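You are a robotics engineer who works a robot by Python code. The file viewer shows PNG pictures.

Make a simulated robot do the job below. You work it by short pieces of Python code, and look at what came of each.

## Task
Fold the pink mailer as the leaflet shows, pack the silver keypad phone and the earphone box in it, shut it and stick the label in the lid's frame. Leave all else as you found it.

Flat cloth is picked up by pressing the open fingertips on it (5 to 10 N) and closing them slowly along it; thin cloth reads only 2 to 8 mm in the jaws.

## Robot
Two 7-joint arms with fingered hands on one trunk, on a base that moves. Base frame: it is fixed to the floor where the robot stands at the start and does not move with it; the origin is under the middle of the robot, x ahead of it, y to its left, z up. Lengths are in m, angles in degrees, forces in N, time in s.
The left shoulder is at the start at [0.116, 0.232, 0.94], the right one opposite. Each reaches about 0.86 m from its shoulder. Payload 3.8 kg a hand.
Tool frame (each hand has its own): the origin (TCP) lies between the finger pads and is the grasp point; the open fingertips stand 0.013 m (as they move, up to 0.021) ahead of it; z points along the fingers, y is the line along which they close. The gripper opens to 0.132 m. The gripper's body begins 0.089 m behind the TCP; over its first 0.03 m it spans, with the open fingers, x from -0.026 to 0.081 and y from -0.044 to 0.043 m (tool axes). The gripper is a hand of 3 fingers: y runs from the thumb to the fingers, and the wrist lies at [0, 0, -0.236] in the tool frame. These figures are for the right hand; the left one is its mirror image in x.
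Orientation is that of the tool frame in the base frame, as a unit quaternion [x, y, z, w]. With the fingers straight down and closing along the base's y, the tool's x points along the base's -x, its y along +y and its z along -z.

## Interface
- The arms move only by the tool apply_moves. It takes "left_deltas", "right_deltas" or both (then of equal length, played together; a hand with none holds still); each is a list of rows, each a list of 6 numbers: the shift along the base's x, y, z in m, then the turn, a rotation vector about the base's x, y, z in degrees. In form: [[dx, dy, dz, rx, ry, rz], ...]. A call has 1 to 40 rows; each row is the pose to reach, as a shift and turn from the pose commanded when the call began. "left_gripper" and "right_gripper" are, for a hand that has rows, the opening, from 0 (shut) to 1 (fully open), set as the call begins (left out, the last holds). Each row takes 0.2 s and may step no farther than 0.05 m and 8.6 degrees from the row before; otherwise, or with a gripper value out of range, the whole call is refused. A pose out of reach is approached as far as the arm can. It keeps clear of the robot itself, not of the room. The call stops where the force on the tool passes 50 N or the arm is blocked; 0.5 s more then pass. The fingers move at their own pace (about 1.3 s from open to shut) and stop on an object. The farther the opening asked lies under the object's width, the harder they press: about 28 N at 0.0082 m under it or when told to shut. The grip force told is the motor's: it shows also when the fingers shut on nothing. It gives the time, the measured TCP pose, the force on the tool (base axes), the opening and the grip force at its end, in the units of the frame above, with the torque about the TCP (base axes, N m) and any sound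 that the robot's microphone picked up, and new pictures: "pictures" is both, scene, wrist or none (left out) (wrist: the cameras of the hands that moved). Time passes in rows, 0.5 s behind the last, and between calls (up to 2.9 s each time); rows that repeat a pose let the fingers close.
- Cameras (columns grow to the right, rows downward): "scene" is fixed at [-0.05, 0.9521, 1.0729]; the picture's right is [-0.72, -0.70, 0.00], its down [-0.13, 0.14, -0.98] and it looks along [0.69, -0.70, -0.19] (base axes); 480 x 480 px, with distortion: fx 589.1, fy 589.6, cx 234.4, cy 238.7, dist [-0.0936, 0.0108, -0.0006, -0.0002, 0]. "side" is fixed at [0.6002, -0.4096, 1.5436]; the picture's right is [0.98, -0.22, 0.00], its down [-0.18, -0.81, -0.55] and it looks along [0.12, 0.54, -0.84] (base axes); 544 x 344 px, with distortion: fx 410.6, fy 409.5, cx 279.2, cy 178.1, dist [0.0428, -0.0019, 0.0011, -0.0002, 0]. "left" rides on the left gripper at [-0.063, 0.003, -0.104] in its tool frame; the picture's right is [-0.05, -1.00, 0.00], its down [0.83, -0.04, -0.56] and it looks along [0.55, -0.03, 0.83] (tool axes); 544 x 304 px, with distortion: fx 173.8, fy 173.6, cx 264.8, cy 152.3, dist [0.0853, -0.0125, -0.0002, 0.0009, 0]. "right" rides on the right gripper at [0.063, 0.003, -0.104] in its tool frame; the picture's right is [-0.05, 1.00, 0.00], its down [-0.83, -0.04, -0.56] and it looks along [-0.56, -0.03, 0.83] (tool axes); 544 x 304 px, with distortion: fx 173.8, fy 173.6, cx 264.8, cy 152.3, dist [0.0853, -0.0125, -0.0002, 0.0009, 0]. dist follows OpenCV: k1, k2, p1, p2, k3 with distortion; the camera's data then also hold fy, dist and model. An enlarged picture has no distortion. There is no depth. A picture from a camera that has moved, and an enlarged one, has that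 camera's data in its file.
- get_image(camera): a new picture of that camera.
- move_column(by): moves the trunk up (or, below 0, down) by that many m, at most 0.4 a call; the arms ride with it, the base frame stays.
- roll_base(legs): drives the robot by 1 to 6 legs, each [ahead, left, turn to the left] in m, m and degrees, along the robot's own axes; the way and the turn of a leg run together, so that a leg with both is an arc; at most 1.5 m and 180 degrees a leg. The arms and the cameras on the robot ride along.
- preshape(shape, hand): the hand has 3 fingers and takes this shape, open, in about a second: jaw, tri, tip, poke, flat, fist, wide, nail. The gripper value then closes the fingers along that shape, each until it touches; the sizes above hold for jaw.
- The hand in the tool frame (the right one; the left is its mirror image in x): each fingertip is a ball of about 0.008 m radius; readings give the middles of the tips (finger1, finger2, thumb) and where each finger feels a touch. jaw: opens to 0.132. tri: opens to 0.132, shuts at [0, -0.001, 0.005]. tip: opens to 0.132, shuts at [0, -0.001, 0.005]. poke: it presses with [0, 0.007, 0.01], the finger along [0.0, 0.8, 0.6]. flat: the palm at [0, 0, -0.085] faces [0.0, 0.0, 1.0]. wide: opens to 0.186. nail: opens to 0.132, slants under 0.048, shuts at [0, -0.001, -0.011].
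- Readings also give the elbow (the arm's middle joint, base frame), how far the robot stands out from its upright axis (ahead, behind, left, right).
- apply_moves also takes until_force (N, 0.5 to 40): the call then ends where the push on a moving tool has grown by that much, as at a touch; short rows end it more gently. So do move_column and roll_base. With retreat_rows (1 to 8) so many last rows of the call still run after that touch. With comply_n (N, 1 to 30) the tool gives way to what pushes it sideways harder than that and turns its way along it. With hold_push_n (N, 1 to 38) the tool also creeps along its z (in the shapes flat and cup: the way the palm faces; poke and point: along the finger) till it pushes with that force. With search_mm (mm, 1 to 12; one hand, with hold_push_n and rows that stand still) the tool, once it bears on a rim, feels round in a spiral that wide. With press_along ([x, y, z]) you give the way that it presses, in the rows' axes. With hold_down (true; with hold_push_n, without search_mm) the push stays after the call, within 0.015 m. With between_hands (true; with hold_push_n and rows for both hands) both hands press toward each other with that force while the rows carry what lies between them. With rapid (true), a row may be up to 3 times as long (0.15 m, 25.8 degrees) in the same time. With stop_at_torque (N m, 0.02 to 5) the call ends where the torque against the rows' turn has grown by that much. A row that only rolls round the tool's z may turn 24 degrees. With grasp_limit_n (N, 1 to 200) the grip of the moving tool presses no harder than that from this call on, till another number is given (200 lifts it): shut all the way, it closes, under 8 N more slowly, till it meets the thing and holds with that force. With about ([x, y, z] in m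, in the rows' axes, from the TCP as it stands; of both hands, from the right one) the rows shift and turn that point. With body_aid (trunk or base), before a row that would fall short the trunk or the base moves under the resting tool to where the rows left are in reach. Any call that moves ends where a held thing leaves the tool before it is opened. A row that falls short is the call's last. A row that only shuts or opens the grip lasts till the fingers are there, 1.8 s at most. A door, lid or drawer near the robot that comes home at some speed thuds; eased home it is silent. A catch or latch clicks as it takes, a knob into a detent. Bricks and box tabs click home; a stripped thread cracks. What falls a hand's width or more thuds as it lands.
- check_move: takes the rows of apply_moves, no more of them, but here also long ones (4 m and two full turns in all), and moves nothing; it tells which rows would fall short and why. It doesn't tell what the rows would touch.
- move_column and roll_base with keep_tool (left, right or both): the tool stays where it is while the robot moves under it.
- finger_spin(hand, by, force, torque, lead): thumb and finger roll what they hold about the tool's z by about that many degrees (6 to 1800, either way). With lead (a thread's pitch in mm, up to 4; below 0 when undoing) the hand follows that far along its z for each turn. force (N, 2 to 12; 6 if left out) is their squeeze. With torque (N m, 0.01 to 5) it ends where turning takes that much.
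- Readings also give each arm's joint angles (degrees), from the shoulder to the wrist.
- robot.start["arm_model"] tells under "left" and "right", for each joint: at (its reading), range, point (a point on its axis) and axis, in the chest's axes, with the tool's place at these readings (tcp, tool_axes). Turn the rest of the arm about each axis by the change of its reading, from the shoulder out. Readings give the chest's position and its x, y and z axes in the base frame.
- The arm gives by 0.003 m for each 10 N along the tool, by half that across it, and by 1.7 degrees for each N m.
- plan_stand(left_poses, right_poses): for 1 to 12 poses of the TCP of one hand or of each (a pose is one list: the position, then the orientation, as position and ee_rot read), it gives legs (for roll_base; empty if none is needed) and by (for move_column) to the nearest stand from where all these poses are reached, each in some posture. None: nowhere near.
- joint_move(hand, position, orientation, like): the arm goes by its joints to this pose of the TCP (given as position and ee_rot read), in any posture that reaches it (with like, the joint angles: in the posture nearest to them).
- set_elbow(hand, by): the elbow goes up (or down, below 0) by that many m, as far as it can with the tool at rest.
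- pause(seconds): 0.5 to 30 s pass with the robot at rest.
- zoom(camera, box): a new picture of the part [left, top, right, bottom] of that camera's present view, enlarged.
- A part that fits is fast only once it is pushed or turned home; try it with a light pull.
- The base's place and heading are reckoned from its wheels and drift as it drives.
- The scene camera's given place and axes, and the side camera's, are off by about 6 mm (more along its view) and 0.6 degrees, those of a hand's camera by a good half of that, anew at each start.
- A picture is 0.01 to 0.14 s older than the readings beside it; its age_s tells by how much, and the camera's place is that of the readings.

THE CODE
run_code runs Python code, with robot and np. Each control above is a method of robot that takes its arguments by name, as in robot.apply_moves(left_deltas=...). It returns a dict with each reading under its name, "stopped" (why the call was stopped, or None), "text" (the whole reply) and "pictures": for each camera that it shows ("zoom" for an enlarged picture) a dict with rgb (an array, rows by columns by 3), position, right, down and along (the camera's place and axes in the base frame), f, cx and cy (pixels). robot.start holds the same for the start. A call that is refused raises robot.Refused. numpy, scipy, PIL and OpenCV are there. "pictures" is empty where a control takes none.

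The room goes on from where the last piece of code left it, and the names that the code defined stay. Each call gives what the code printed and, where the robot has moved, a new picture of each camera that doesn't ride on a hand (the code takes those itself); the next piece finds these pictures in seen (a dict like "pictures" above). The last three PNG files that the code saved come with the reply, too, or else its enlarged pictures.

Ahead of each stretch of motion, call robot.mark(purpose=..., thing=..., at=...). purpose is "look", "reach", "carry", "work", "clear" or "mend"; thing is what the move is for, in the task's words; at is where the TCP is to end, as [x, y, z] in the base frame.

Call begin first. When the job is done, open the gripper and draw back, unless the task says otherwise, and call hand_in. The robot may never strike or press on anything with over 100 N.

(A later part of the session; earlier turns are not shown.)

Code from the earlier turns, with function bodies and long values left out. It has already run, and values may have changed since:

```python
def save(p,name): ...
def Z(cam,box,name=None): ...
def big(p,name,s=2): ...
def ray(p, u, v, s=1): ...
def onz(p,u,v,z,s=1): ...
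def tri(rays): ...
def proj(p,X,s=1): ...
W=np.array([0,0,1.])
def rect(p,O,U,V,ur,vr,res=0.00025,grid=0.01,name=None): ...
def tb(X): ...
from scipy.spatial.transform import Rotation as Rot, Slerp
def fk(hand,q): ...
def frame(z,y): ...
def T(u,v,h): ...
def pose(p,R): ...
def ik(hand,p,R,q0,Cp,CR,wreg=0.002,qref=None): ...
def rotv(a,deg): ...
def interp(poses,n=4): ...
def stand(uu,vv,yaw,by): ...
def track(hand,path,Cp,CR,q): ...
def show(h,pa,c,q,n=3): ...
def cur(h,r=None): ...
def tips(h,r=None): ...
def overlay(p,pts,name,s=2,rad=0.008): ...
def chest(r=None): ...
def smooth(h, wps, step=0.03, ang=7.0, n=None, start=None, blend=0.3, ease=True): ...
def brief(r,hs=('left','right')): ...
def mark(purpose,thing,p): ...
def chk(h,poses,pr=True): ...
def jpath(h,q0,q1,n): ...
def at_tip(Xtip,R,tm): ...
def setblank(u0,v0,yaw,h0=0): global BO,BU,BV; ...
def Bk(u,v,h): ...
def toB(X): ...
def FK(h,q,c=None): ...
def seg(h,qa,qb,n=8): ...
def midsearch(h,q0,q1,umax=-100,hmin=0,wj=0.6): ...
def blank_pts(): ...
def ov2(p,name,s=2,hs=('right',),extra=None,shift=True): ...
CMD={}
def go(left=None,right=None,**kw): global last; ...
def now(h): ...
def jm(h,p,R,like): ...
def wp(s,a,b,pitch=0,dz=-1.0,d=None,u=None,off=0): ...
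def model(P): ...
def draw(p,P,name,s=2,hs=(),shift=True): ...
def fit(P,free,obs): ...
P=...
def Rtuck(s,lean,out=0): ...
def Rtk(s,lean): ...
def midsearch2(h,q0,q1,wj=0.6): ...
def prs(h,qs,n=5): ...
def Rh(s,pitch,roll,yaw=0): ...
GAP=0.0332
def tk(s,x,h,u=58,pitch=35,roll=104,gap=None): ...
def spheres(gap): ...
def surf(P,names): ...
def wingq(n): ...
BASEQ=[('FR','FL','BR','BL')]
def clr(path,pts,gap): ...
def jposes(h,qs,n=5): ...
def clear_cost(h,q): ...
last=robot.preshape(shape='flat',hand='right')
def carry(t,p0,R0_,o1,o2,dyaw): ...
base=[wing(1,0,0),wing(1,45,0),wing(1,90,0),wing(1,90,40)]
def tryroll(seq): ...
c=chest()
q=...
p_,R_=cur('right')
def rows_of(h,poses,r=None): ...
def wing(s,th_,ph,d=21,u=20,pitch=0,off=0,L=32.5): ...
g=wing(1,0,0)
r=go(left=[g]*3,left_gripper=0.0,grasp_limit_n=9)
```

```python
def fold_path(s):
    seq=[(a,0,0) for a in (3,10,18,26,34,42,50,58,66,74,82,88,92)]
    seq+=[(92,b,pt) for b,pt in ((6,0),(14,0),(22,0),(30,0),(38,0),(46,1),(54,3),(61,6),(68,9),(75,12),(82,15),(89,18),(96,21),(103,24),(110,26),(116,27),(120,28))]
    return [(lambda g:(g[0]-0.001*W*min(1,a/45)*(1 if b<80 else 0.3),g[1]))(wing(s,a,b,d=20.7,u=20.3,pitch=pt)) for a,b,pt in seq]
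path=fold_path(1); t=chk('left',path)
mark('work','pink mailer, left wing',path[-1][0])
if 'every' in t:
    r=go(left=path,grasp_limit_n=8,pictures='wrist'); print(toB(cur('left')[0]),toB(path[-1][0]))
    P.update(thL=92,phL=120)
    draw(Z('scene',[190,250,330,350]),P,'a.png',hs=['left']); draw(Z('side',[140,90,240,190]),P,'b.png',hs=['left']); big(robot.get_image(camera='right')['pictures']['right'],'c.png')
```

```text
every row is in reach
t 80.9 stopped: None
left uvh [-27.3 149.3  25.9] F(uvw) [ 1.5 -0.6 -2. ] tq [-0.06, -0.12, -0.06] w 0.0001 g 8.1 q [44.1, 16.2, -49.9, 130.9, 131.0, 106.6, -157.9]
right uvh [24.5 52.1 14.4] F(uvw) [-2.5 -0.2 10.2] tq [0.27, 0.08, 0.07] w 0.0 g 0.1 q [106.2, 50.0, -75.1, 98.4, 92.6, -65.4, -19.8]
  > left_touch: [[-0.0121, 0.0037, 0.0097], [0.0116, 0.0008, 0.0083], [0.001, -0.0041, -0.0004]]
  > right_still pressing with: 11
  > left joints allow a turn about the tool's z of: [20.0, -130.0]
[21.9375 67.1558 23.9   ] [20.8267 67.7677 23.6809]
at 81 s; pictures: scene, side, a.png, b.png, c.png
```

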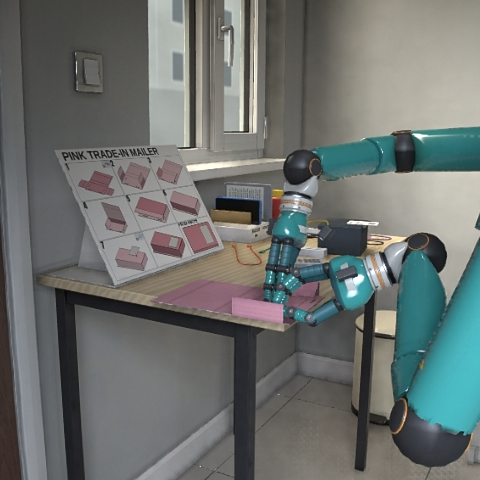

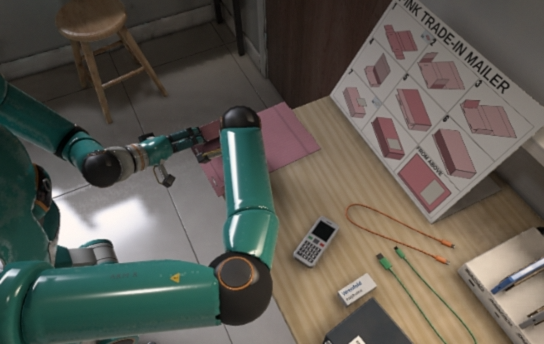

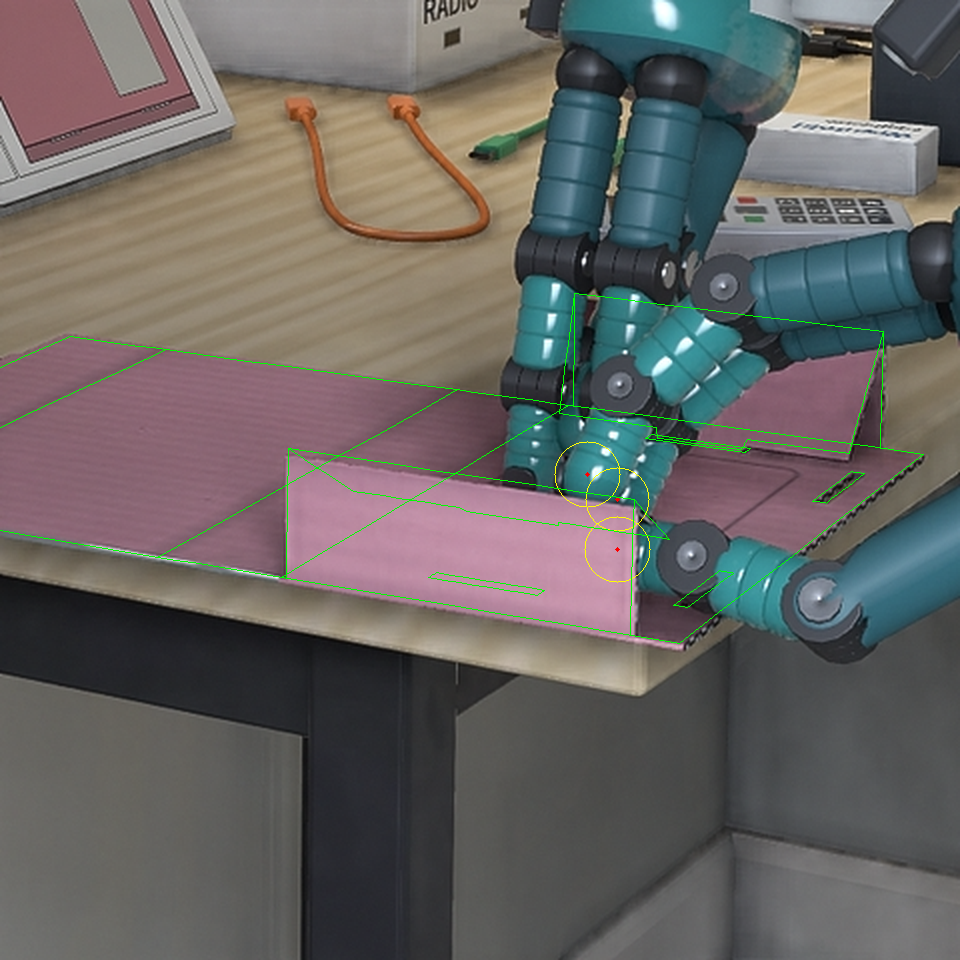

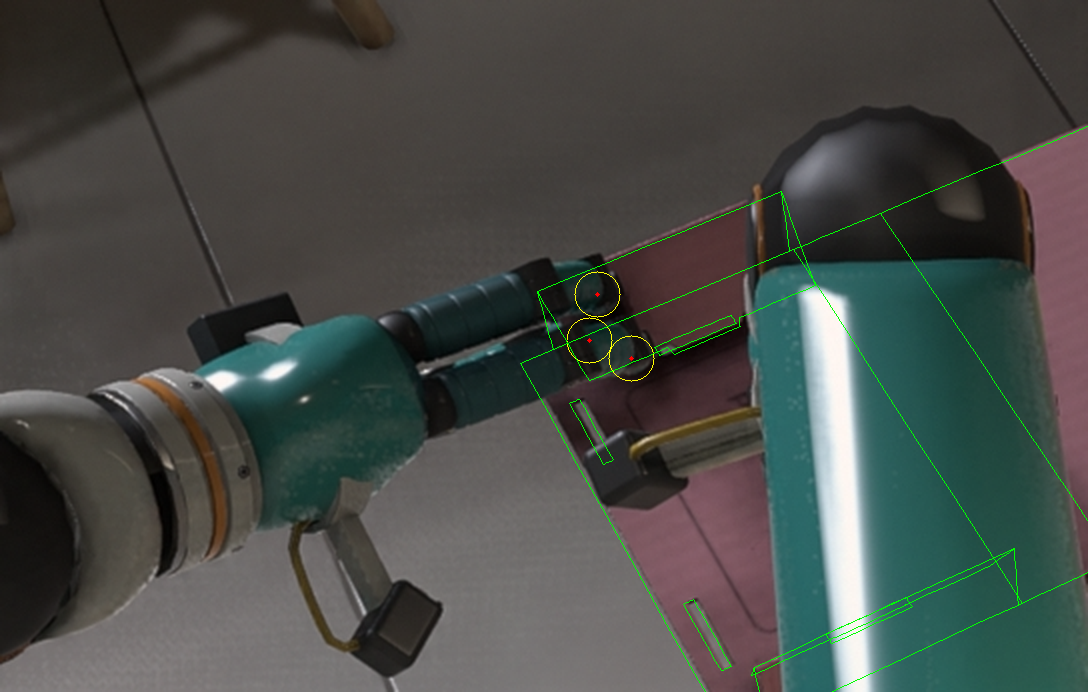

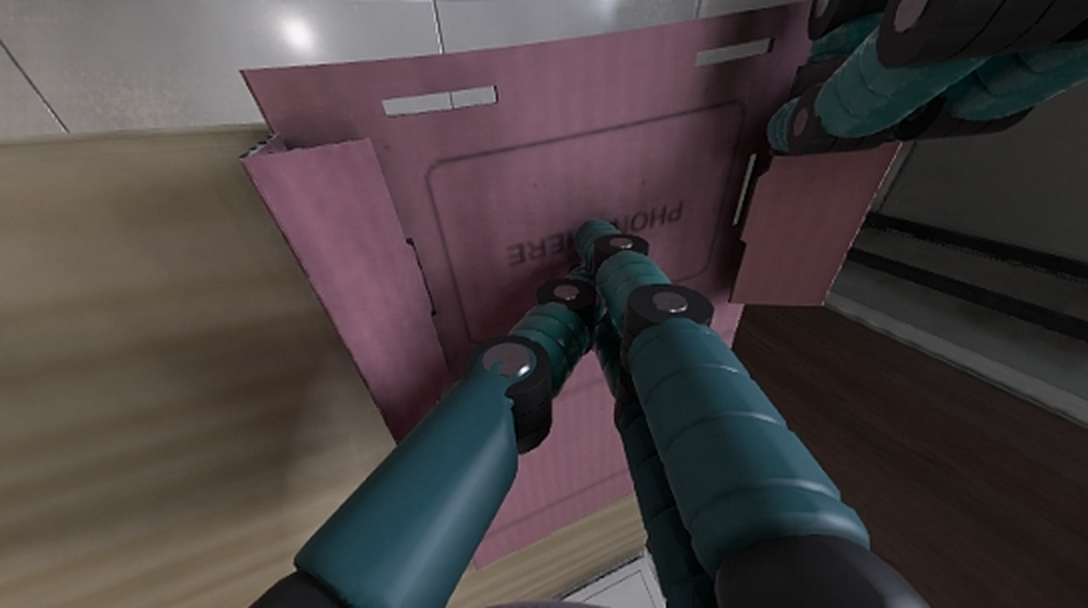

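```python
p,R=now('left')
out=[(p,R),(p-0.003*BU,R),(p-0.010*BU+0.001*W,R),(p-0.018*BU+0.001*W,R),(p-0.026*BU+0.002*W,R)]
Ps=dict(P); Ps.update(thL=65,phL=85); pts=surf(Ps,wingq('L')+BASEQ)
for pitch,yaw in ((35,0),(30,0),(25,0)):
    tuck=[tk(1,x,h,pitch=pitch) for x,h in ((8,62),(10,50),(16,38),(21,28),(23,20),(20,13))]
    path=smooth('left',[(Bk(-12,88,42),Rh(1,12,180)),(Bk(-3,95,78),Rh(1,8,138)),tk(1,6,68,pitch=pitch)],start=out[-1],step=0.02,ang=8)
    print(pitch,len(path),clr(path,pts,GAP)); chk('left',out+path+tuck)
```

```text
35 17 [-1, 2, 6, 7, 11, 13, 11, 10, 11, 13, 13, 11, 8, 10, 12, 12, 13]
left hand would fall short: row 15, 16, 17, 18, 19, 20, 21, 22, 23, 24, 25, 26, 27, 28 (row 15: the arm would meet the robot's body; short by 0.009 m and 10.0 degrees; another posture of the arm reaches the last pose; with body_aid the robot looks for a place from which the rows are in reach)
30 17 [-1, 2, 6, 7, 10, 14, 11, 10, 11, 13, 14, 11, 8, 9, 11, 12, 13]
left hand would fall short: row 15, 16, 17, 18, 19, 20, 21, 22, 23, 24, 25, 26, 27, 28 (row 15: the arm would meet the robot's body; short by 0.007 m and 8.0 degrees; another posture of the arm reaches the last pose; with body_aid the robot looks for a place from which the rows are in reach)
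25 16 [-1, 3, 6, 7, 11, 13, 11, 10, 11, 14, 12, 8, 7, 10, 12, 13]
left hand would fall short: row 14, 15, 16, 17, 18, 19, 20, 21, 22 (row 14: the arm would meet the robot's body; short by 0.003 m and 3.0 degrees; another posture of the arm reaches the last pose; with body_aid the robot looks for a place from which the rows are in reach)
at 81 s; pictures: scene, side
```

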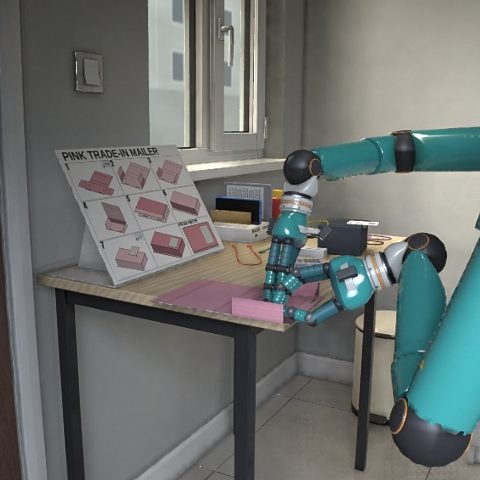

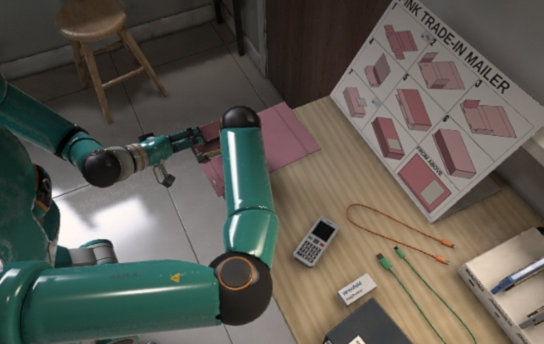

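```python
for pitch in (22,18):
    TK=lambda x,h,gap=None:tk(1,x,h,u=60,pitch=pitch,roll=96,gap=gap)
    tuck=[TK(x,h) for x,h in ((8,62),(10,50),(16,38),(21,28),(23,20),(20,13))]
    path=smooth('left',[(Bk(-12,88,42),Rh(1,8,180)),(Bk(-3,95,78),Rh(1,0,138)),TK(6,71)],start=out[-1],step=0.02,ang=8)
    print(pitch,len(path),clr(path,pts,GAP)); t=chk('left',out+path+tuck)
    if 'every' in t: break
if 'every' in t:
    mark('reach','pink mailer, left wall',path[-1][0])
    r=go(left=out[:-1]+[out[-1]],left_gripper=0.04)
    r=go(left=path,left_gripper=0.133,pictures='wrist')
    P.update(thL=65,phL=85)
    draw(Z('scene',[190,250,330,350]),P,'a.png',hs=['left']); draw(Z('side',[140,90,240,190]),P,'b.png',hs=['left']); draw(robot.get_image(camera='right')['pictures']['right'],P,'c.png',hs=['left'],shift=False)
```

```text
22 18 [-1, 2, 7, 7, 11, 13, 10, 9, 9, 11, 13, 12, 7, 7, 10, 13, 15, 15]
every row is in reach
t 82.8 stopped: None
left uvh [-55.3 149.5  27. ] F(uvw) [ 0.2 -0.6  0. ] tq [0.0, -0.02, -0.03] w 0.0048 g 0.1 q [39.1, 13.3, -51.4, 133.7, 125.1, 105.8, -161.3]
right uvh [24.5 52.  14.4] F(uvw) [-2.   0.1 10.6] tq [0.3, 0.09, 0.09] w 0.0 g 0.1 q [106.2, 50.0, -75.1, 98.4, 92.5, -65.4, -19.8]
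  > right_still pressing with: 11
  > left joints allow a turn about the tool's z of: [10.0, -130.0]
t 86.8 stopped: None
left uvh [  5.9 181.4  75.2] F(uvw) [0.  0.  0.1] tq [-0.03, 0.02, 0.01] w 0.0176 g 0.1 q [31.7, 6.5, -23.4, 142.3, 149.4, 81.7, -71.7]
right uvh [24.5 52.2 14.4] F(uvw) [-2.9 -0.1 11.5] tq [0.32, 0.1, 0.03] w 0.0 g 0.1 q [106.2, 50.0, -75.1, 98.4, 92.5, -65.4, -19.7]
  > right_still pressing with: 11
  > left joints allow a turn about the tool's z of: [150.0, -40.0]
at 87 s; pictures: scene, side, a.png, b.png, c.png
```

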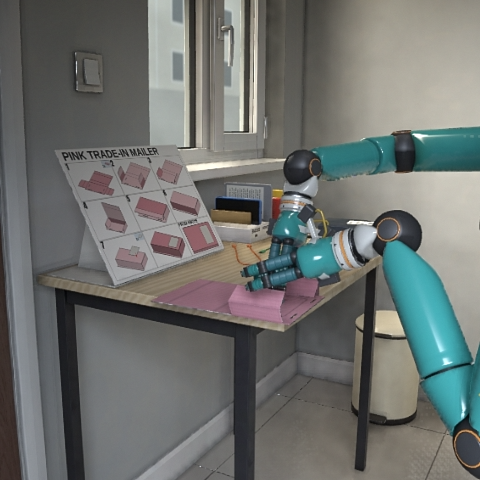

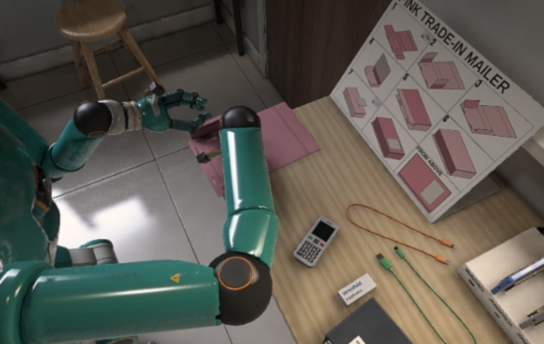

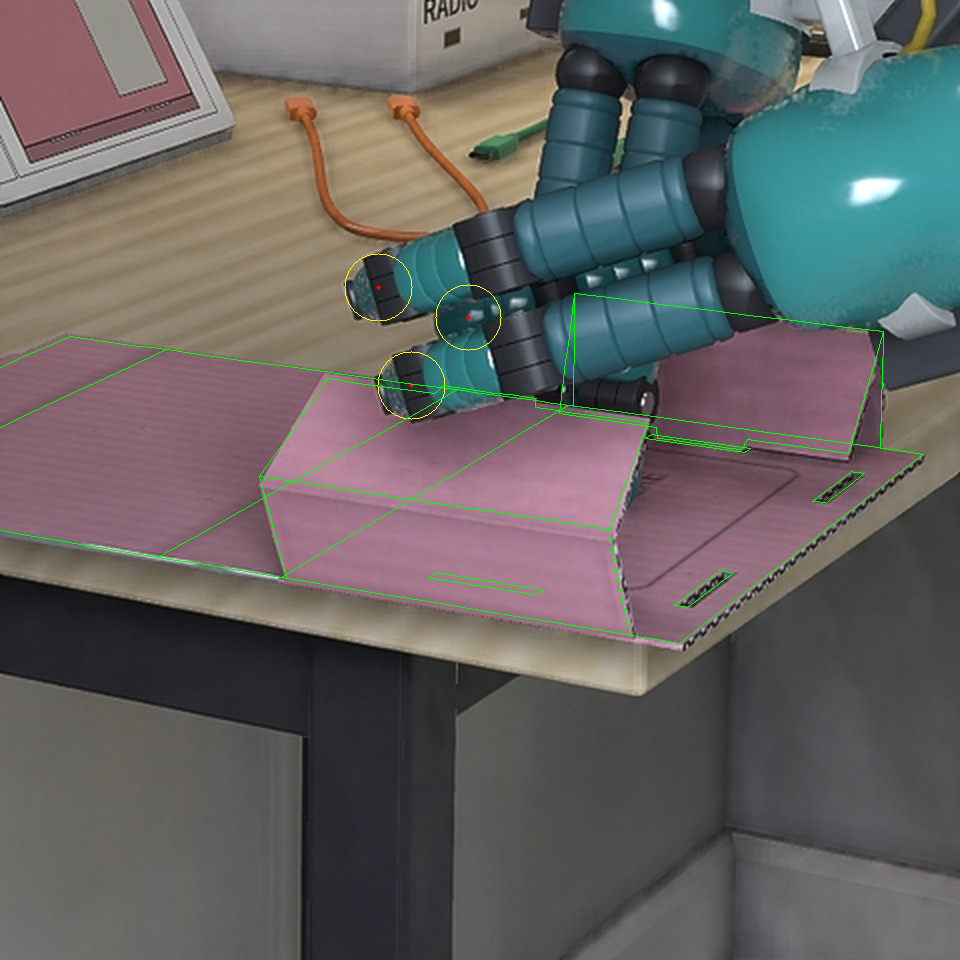

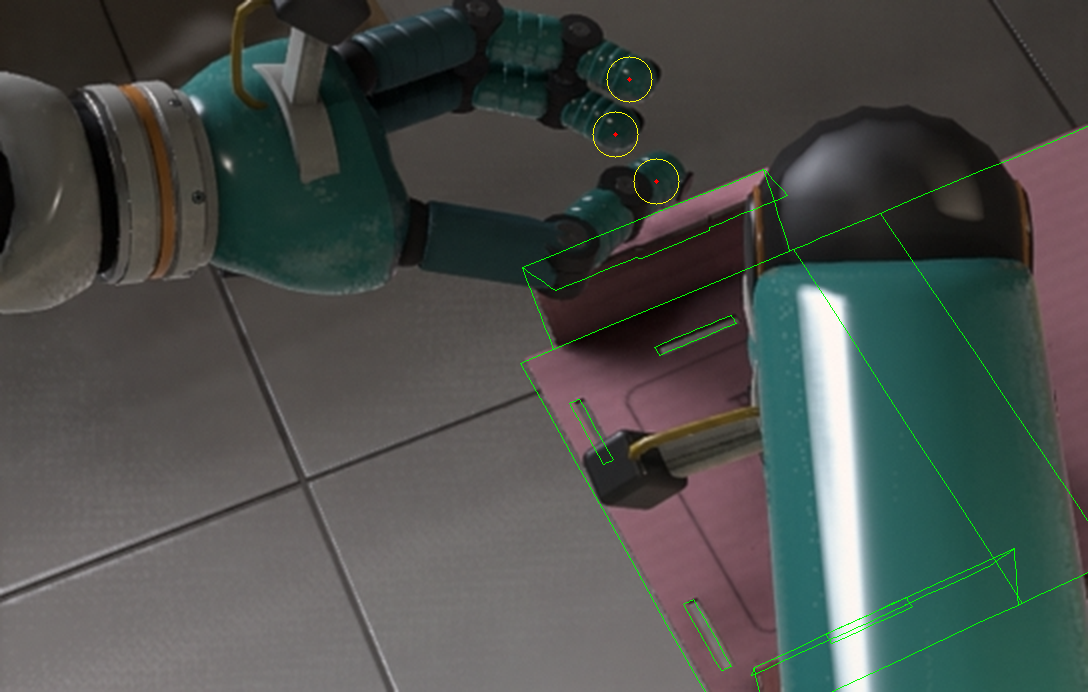

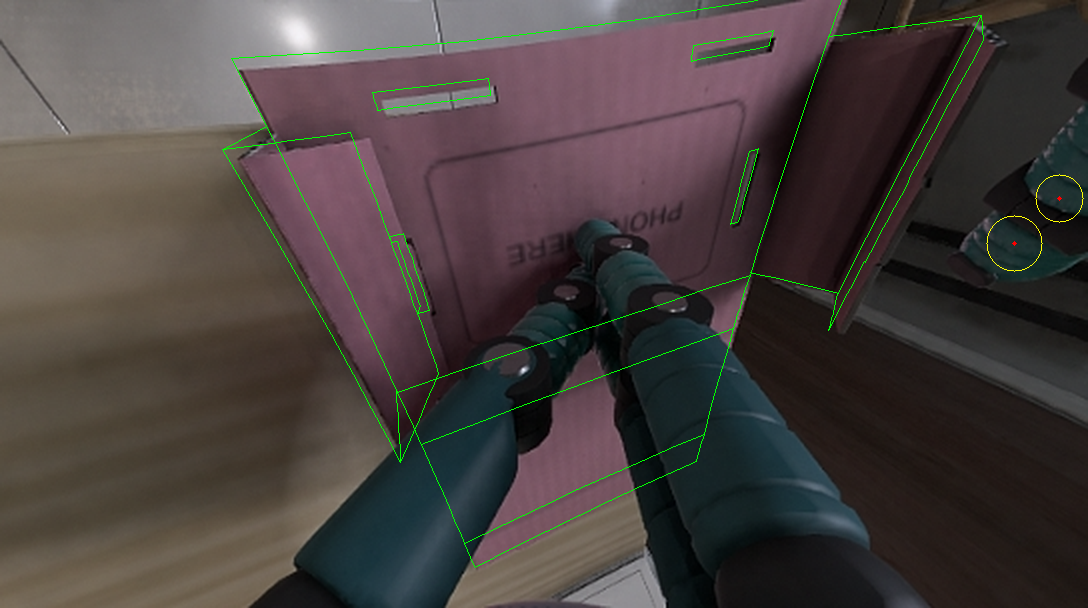

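```python
path=[TK(x,h) for x,h in ((7,65),(9,56),(11,48),(14,42),(17,36),(20,30),(22,25),(22.8,21),(22.5,17.5),(21.8,14.5))]
mark('work','pink mailer, left wall',TK(19,13)[0])
r=go(left=path,grasp_limit_n=11); print([toB(t) for t in tips('left')])
if not r['stopped'] and 'click' not in r['text']:
    r=go(left=[TK(x,h) for x,h in ((21,14),(20,13.5),(19.2,13),(19.2,13))],left_gripper=0.103); print([toB(t) for t in tips('left')])
big(Z('scene',[220,275,300,335]),'a.png'); big(robot.get_image(camera='right')['pictures']['right'],'c.png'); big(robot.get_image(camera='left')['pictures']['left'],'b.png')
```

```text
t 89.0 stopped: None
left uvh [  7.2 167.   21.1] F(uvw) [-0.3  0.1 -0.2] tq [-0.02, -0.01, -0.02] w 0.0167 g 0.1 q [25.8, 7.6, -27.1, 134.8, 144.4, 70.9, -63.9]
right uvh [24.5 52.2 14.4] F(uvw) [-0.6 -1.7 11.2] tq [0.3, 0.01, 0.09] w 0.0 g 0.1 q [106.2, 50.0, -75.1, 98.4, 92.5, -65.4, -19.7]
  > left_touch: [-, -, [0.0058, -0.0133, 0.0069]]
  > right_still pressing with: 11
  > left joints allow a turn about the tool's z of: [170.0, -40.0]
[array([67.2906, 98.7382, 30.1045]), array([58.4547, 99.2883,  7.4823]), array([61.1251, 63.8079, 15.0088])]
t 90.5 stopped: None
left uvh [  6.4 168.6  18.8] F(uvw) [ 0.4 -1.8  3.1] tq [-0.04, -0.04, -0.01] w 0.0147 g 5.2 q [25.5, 8.0, -26.9, 134.9, 144.8, 70.4, -63.7]
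right uvh [24.5 52.2 14.4] F(uvw) [-2.   0.1 11.4] tq [0.33, 0.09, 0.06] w 0.0 g 0.0 q [106.2, 50.0, -75.1, 98.4, 92.5, -65.4, -19.7]
  > left_touch: [[-0.0126, 0.0083, 0.0045], -, [0.0042, -0.009, 0.0062]]
  > right_still pressing with: 11
  > left joints allow a turn about the tool's z of: [170.0, -40.0]
[array([66.1757, 97.8389, 27.5712]), array([57.1253, 98.93  ,  5.3191]), array([59.4861, 69.2681, 14.3528])]
at 91 s; pictures: scene, side, a.png, c.png, b.png
```

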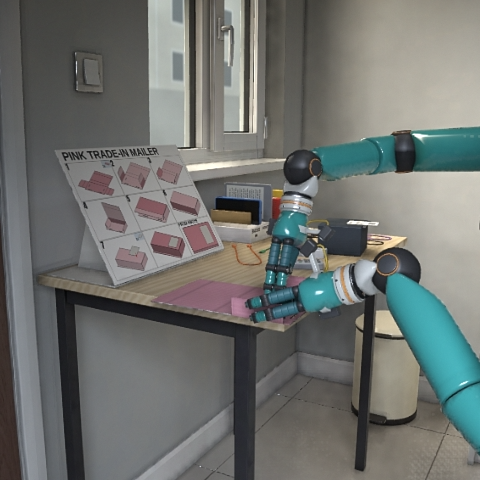

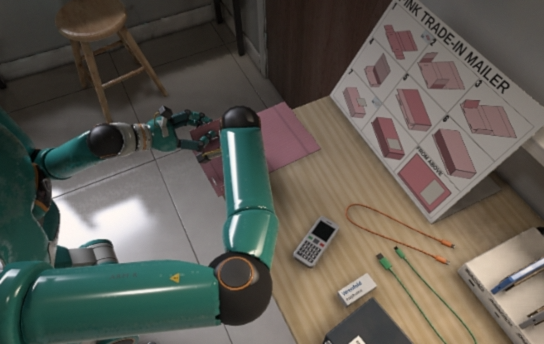

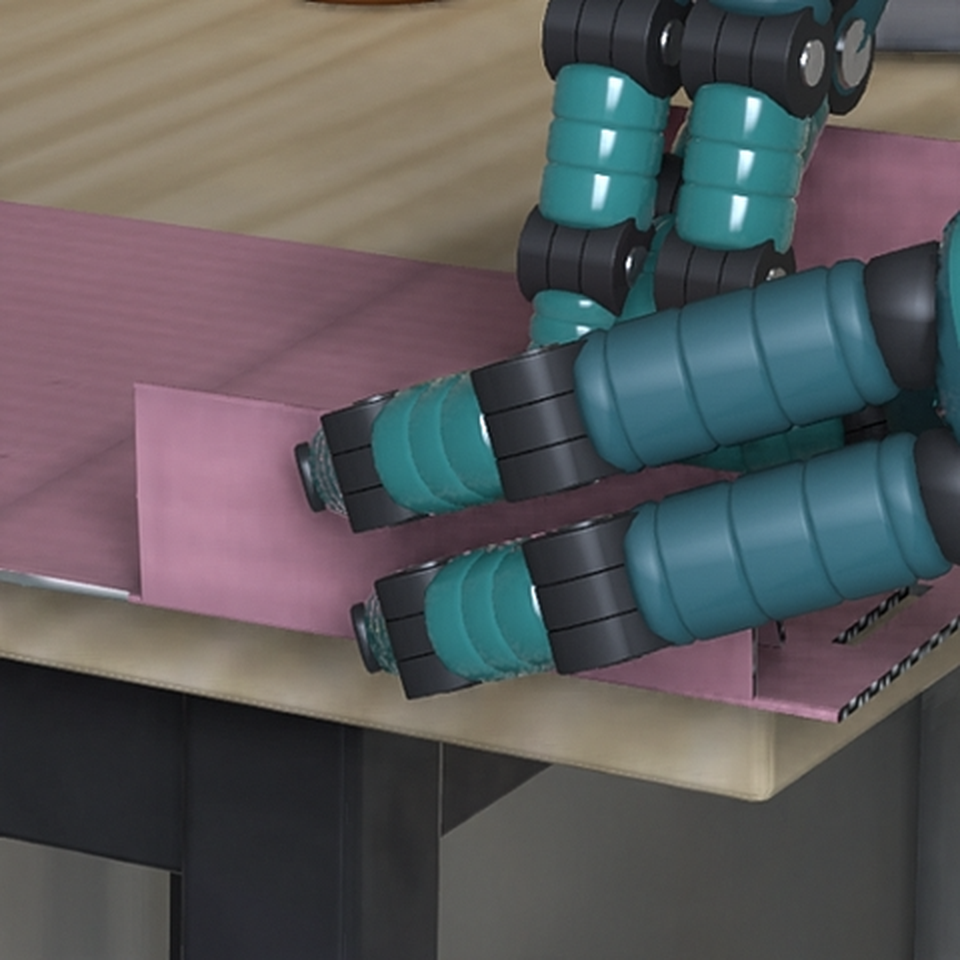

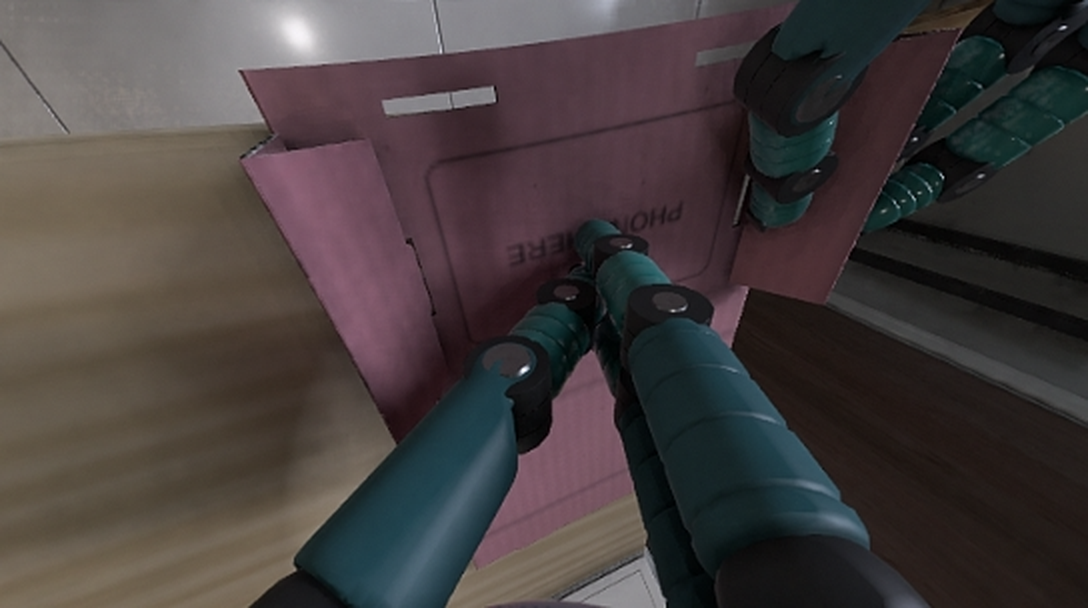

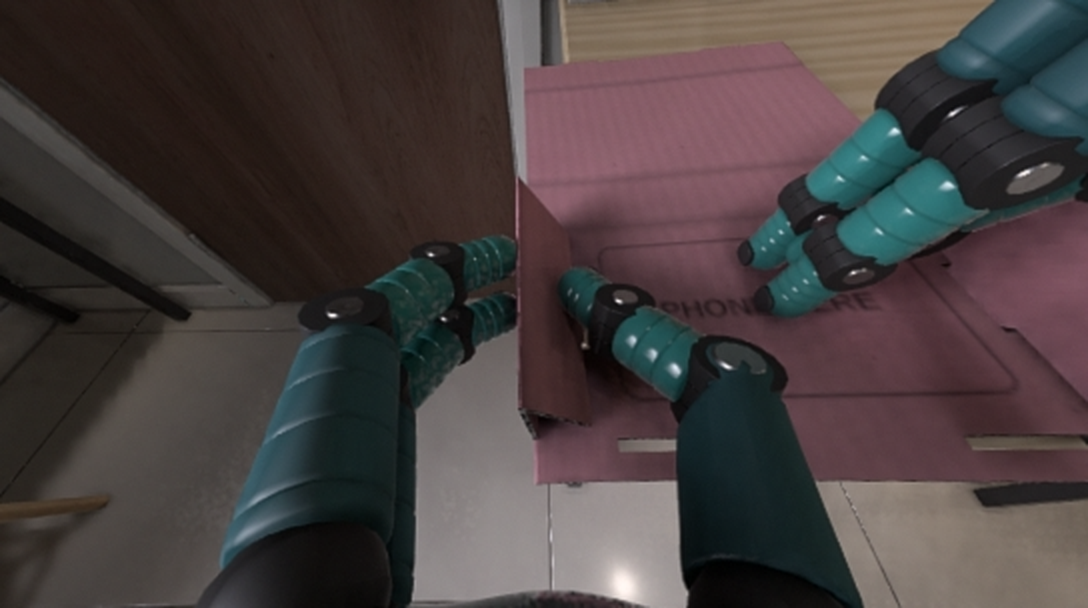

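```python
big(Z('right',[335,60,425,150]),'a.png'); big(Z('left',[245,140,335,230]),'b.png')
```

```text
at 91 s; pictures: a.png, b.png
```

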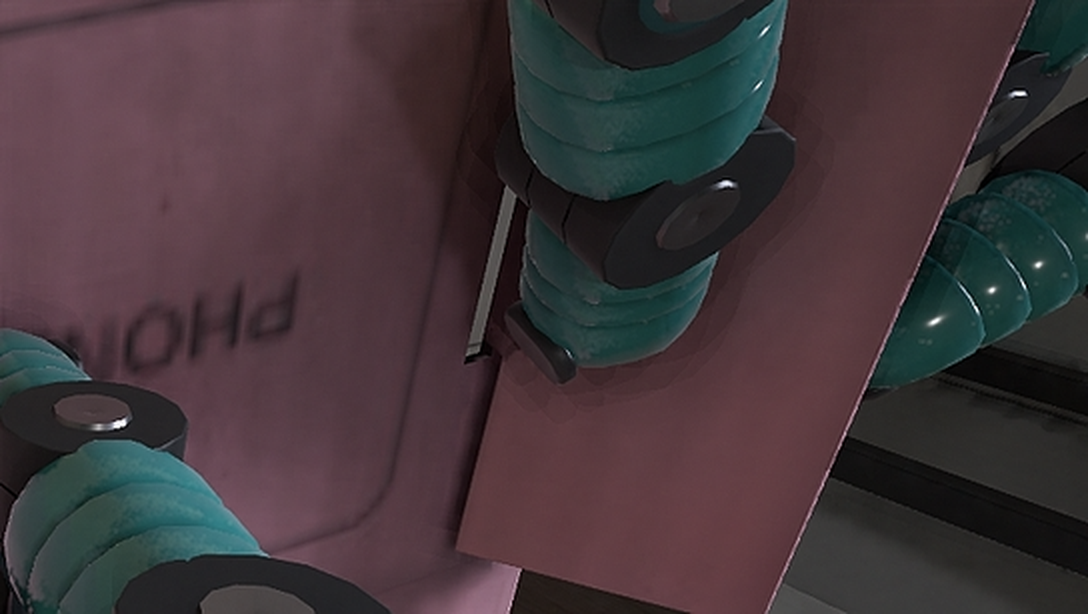

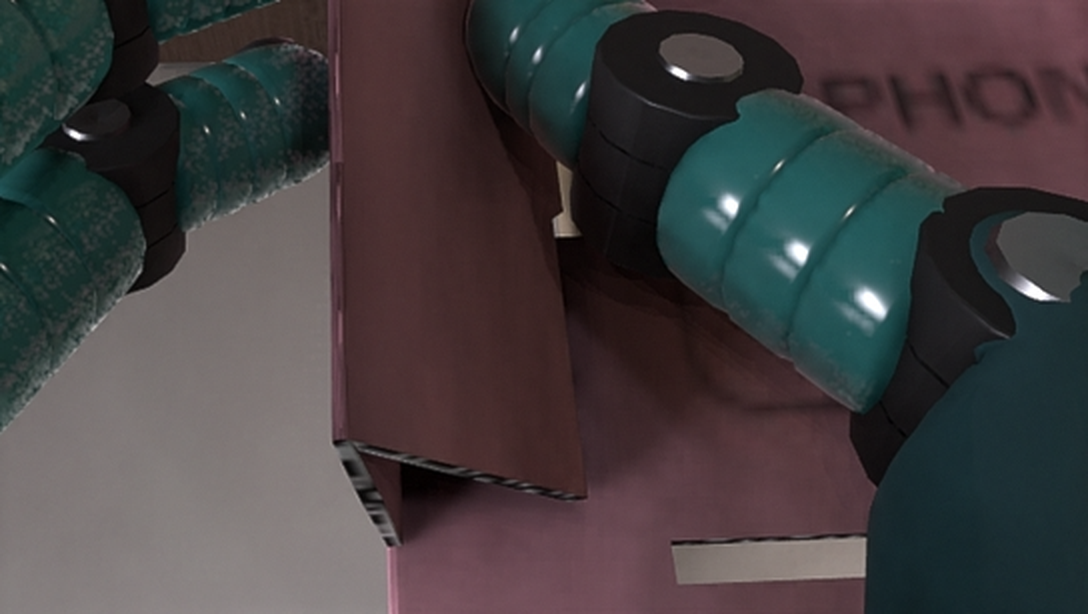

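```python
r=go(left=[TK(x,h) for x,h in ((20,13),(21,12.8),(21.7,12.6),(21.7,12.6))]); print([toB(t) for t in tips('left')])
big(Z('right',[335,60,425,150]),'a.png'); big(Z('left',[245,140,335,230]),'b.png')
```

```text
t 91.6 stopped: None
left uvh [  7.2 166.9  19.7] F(uvw) [-0.  -0.2  1.9] tq [-0.02, -0.02, -0.03] w 0.013 g 1.5 q [25.6, 7.7, -27.1, 134.7, 144.3, 70.6, -63.6]
right uvh [24.5 52.2 14.4] F(uvw) [-2.1  0.3 10.4] tq [0.28, 0.06, 0.05] w 0.0 g 0.1 q [106.2, 50.0, -75.1, 98.4, 92.5, -65.4, -19.7]
  > left_touch: [[-0.0129, 0.0096, 0.0047], -, [0.0053, -0.0087, 0.0055]]
  > right_still pressing with: 11
  > left joints allow a turn about the tool's z of: [170.0, -40.0]
  > heard: click
[array([67.1818, 97.574 , 28.4134]), array([57.9037, 98.0874,  5.8614]), array([60.2723, 67.59  , 15.2458])]
at 92 s; pictures: scene, side, a.png, b.png
```

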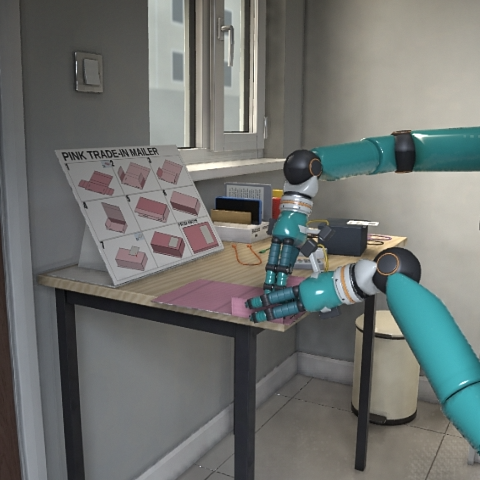

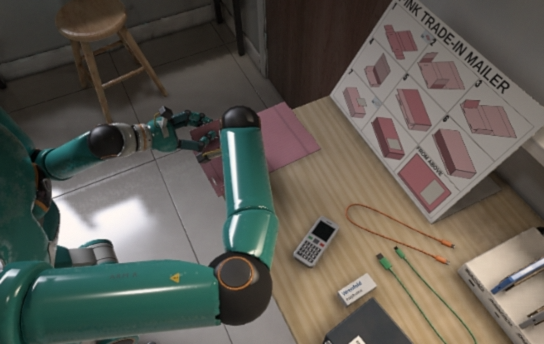

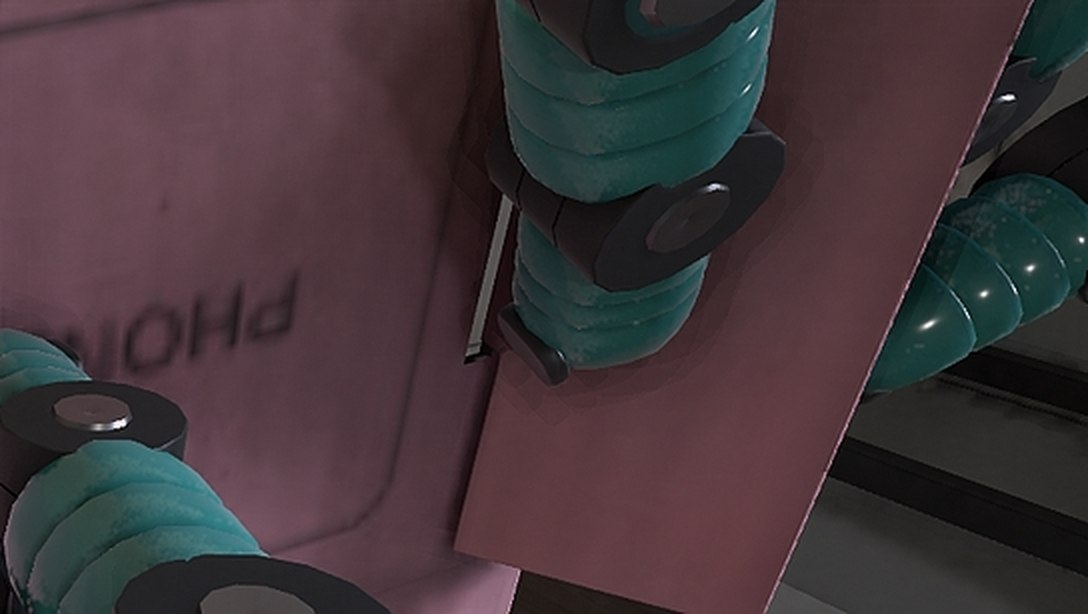

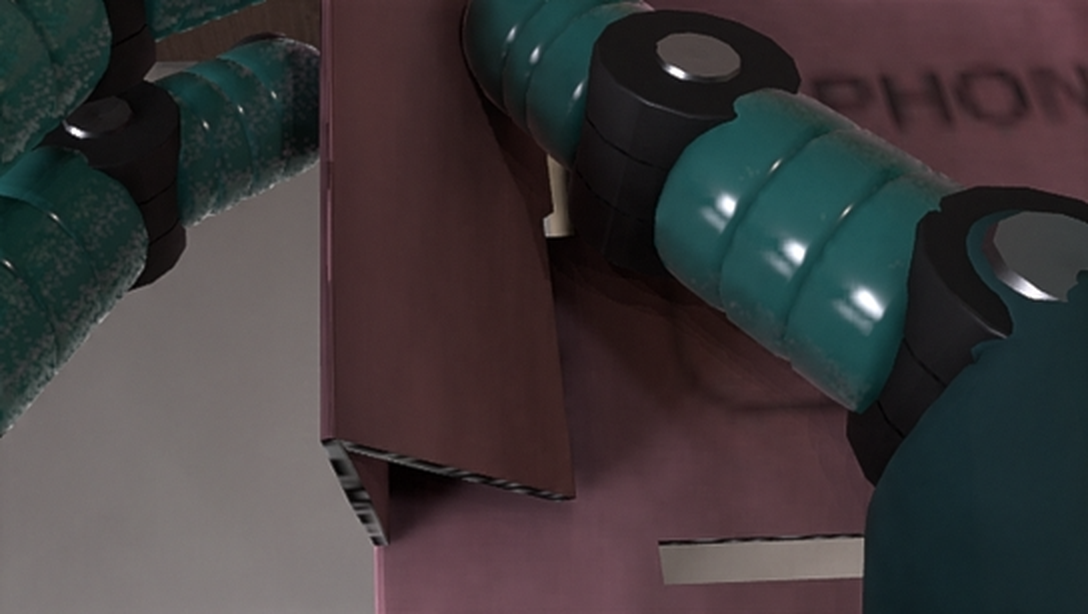

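```python
P.update(thL=90,phL=151)
def lidpinch(b1,b2=0,r_=62,yaw=70,top='thumb',depth=11):
    # pinch on the lid's left edge, r_ mm from the lid's crease
    z=rotv(W,-yaw)@BU; R=frame(z,-W if top=='thumb' else W)
    Pp=Bk(141+r_,88-depth,-0.8)-z*0.0045
    H2=Bk(141,0,0); H1=Bk(106,0,0); R2=rotv(-BV,b2); R1=rotv(-BV,b1)
    Pp=H2+R2@(Pp-H2); return H1+R1@(Pp-H1),R1@R2@R
p,R=now('left')
for top in ('thumb','fingers'):
  for yaw in (70,55):
    g=lidpinch(0,top=top,yaw=yaw); pre=(g[0]+0.035*BV,g[1])
    w=[(p+0.042*W+0.003*BV,R),(Bk(120,150,50),Rh(1,5,90,yaw*0.5)),pre,g]+[lidpinch(b,top=top,yaw=yaw) for b in (30,60,90)]
    print(top,yaw,end=' '); chk('left',w)
c=chest(); q=np.array(last['left_joint angles'])
w=[(p+0.042*W,R),(Bk(120,150,50),Rh(1,5,90,35)),(lidpinch(0)[0]+0.035*BV,lidpinch(0)[1])]+[lidpinch(b) for b in (0,30,60,90)]
for g_ in interp([(p,R)]+w,3):
    q,e,a=ik('left',*g_,q,*c); print(np.round(q),round(e,1))
```

```text
thumb 70 every row is in reach
thumb 55 every row is in reach
fingers 70 every row is in reach
fingers 55 every row is in reach
[ 28.   9. -28. 136. 145.  74. -64.] 0.0
[ 29.   7. -27. 138. 145.  77. -66.] 0.0
[ 31.   6. -26. 139. 146.  79. -69.] 0.0
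[ 36.  41. -30. 140. 163.  69. -41.] 0.0
[ 51.  74. -53. 135. 152.  51.   3.] 0.0
[ 54.  82. -59. 123. 121.  34.  38.] 0.0
[ 56.  79. -54. 111.  88.  13. 102.] 0.0
[ 42.  48. -12.  91. 120. -38.  77.] 0.0
[ 53.  30.   5.  65. 113. -68.  91.] 0.0
[ 54.  25.  11.  66. 106. -71.  93.] 0.0
[ 54.  24.  11.  67. 105. -70.  94.] 0.0
[ 54.  23.  10.  67. 104. -69.  94.] 0.0
[ 53.  22.  12.  69. 106. -70.  85.] 0.0
[ 54.  21.  13.  69. 108. -72.  75.] 0.0
[ 54.  20.  15.  69. 110. -74.  65.] 0.0
[ 54.  19.  15.  70. 112. -75.  56.] 0.0
[ 53.  19.  15.  71. 115. -78.  46.] 0.0
[ 53.  19.  15.  72. 117. -80.  37.] 0.0
[ 53.  20.  15.  72. 119. -82.  27.] 0.0
[ 52.  21.  13.  73. 122. -84.  17.] 0.0
[ 51.  22.  12.  74. 124. -86.   8.] 0.0
at 92 s; pictures: scene, side
```

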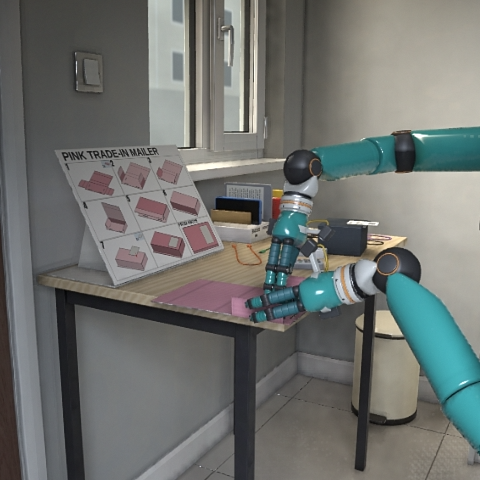

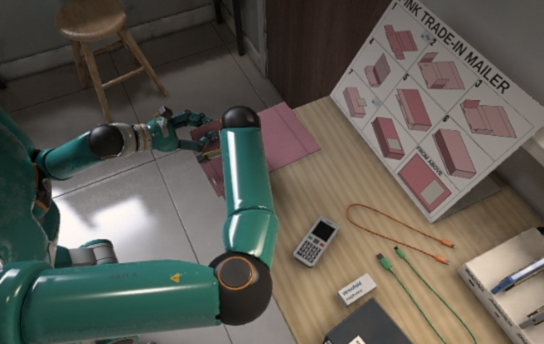

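```python
g=lidpinch(0,depth=10); pre=(g[0]+0.028*BV,g[1])
path=[(p,R)]+smooth('left',[(p+0.036*W+0.002*BV,R),(Bk(115,150,55),Rh(1,5,70,32)),(g[0]+0.05*BV+0.004*W-0.008*BU,g[1]),pre],start=(p,R),step=0.022,ang=8)
LIDQ=[('BR','BL','1R','1L'),('1R','1L','2R','2L'),('2R','2L','3R','3L')]
print(len(path),clr(path,surf(P,wingq('L')+BASEQ+LIDQ),0.042))
t=chk('left',path+[g]+[lidpinch(b) for b in (30,60,85)])
if 'every' in t:
    mark('reach','pink mailer, lid',pre[0])
    r=go(left=path,left_gripper=0.19,pictures='wrist')
    draw(Z('scene',[110,240,330,380]),P,'a.png',hs=['left']); draw(Z('side',[170,50,330,190]),P,'b.png',hs=['left']); draw(r['pictures']['left'],P,'c.png',hs=['left'],shift=False)
```

```text
20 [2, 6, 9, 11, 11, 16, 26, 36, 40, 41, 43, 46, 44, 40, 36, 33, 31, 28, 19, 16]
every row is in reach
t 97.8 stopped: None
left uvh [150.  203.7   0.5] F(uvw) [-0.1  0.6 -0.1] tq [-0.01, 0.0, -0.01] w 0.0252 g 0.0 q [54.4, 42.3, -17.2, 65.3, 138.9, -56.4, 81.9]
right uvh [24.7 52.2 14.4] F(uvw) [-2.   0.5 11.1] tq [0.32, 0.06, 0.02] w 0.0 g 0.1 q [106.2, 50.0, -75.1, 98.4, 92.5, -65.4, -19.6]
  > right_still pressing with: 11
  > left joints allow a turn about the tool's z of: [260.0, -100.0]
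at 98 s; pictures: scene, side, a.png, b.png, c.png
```

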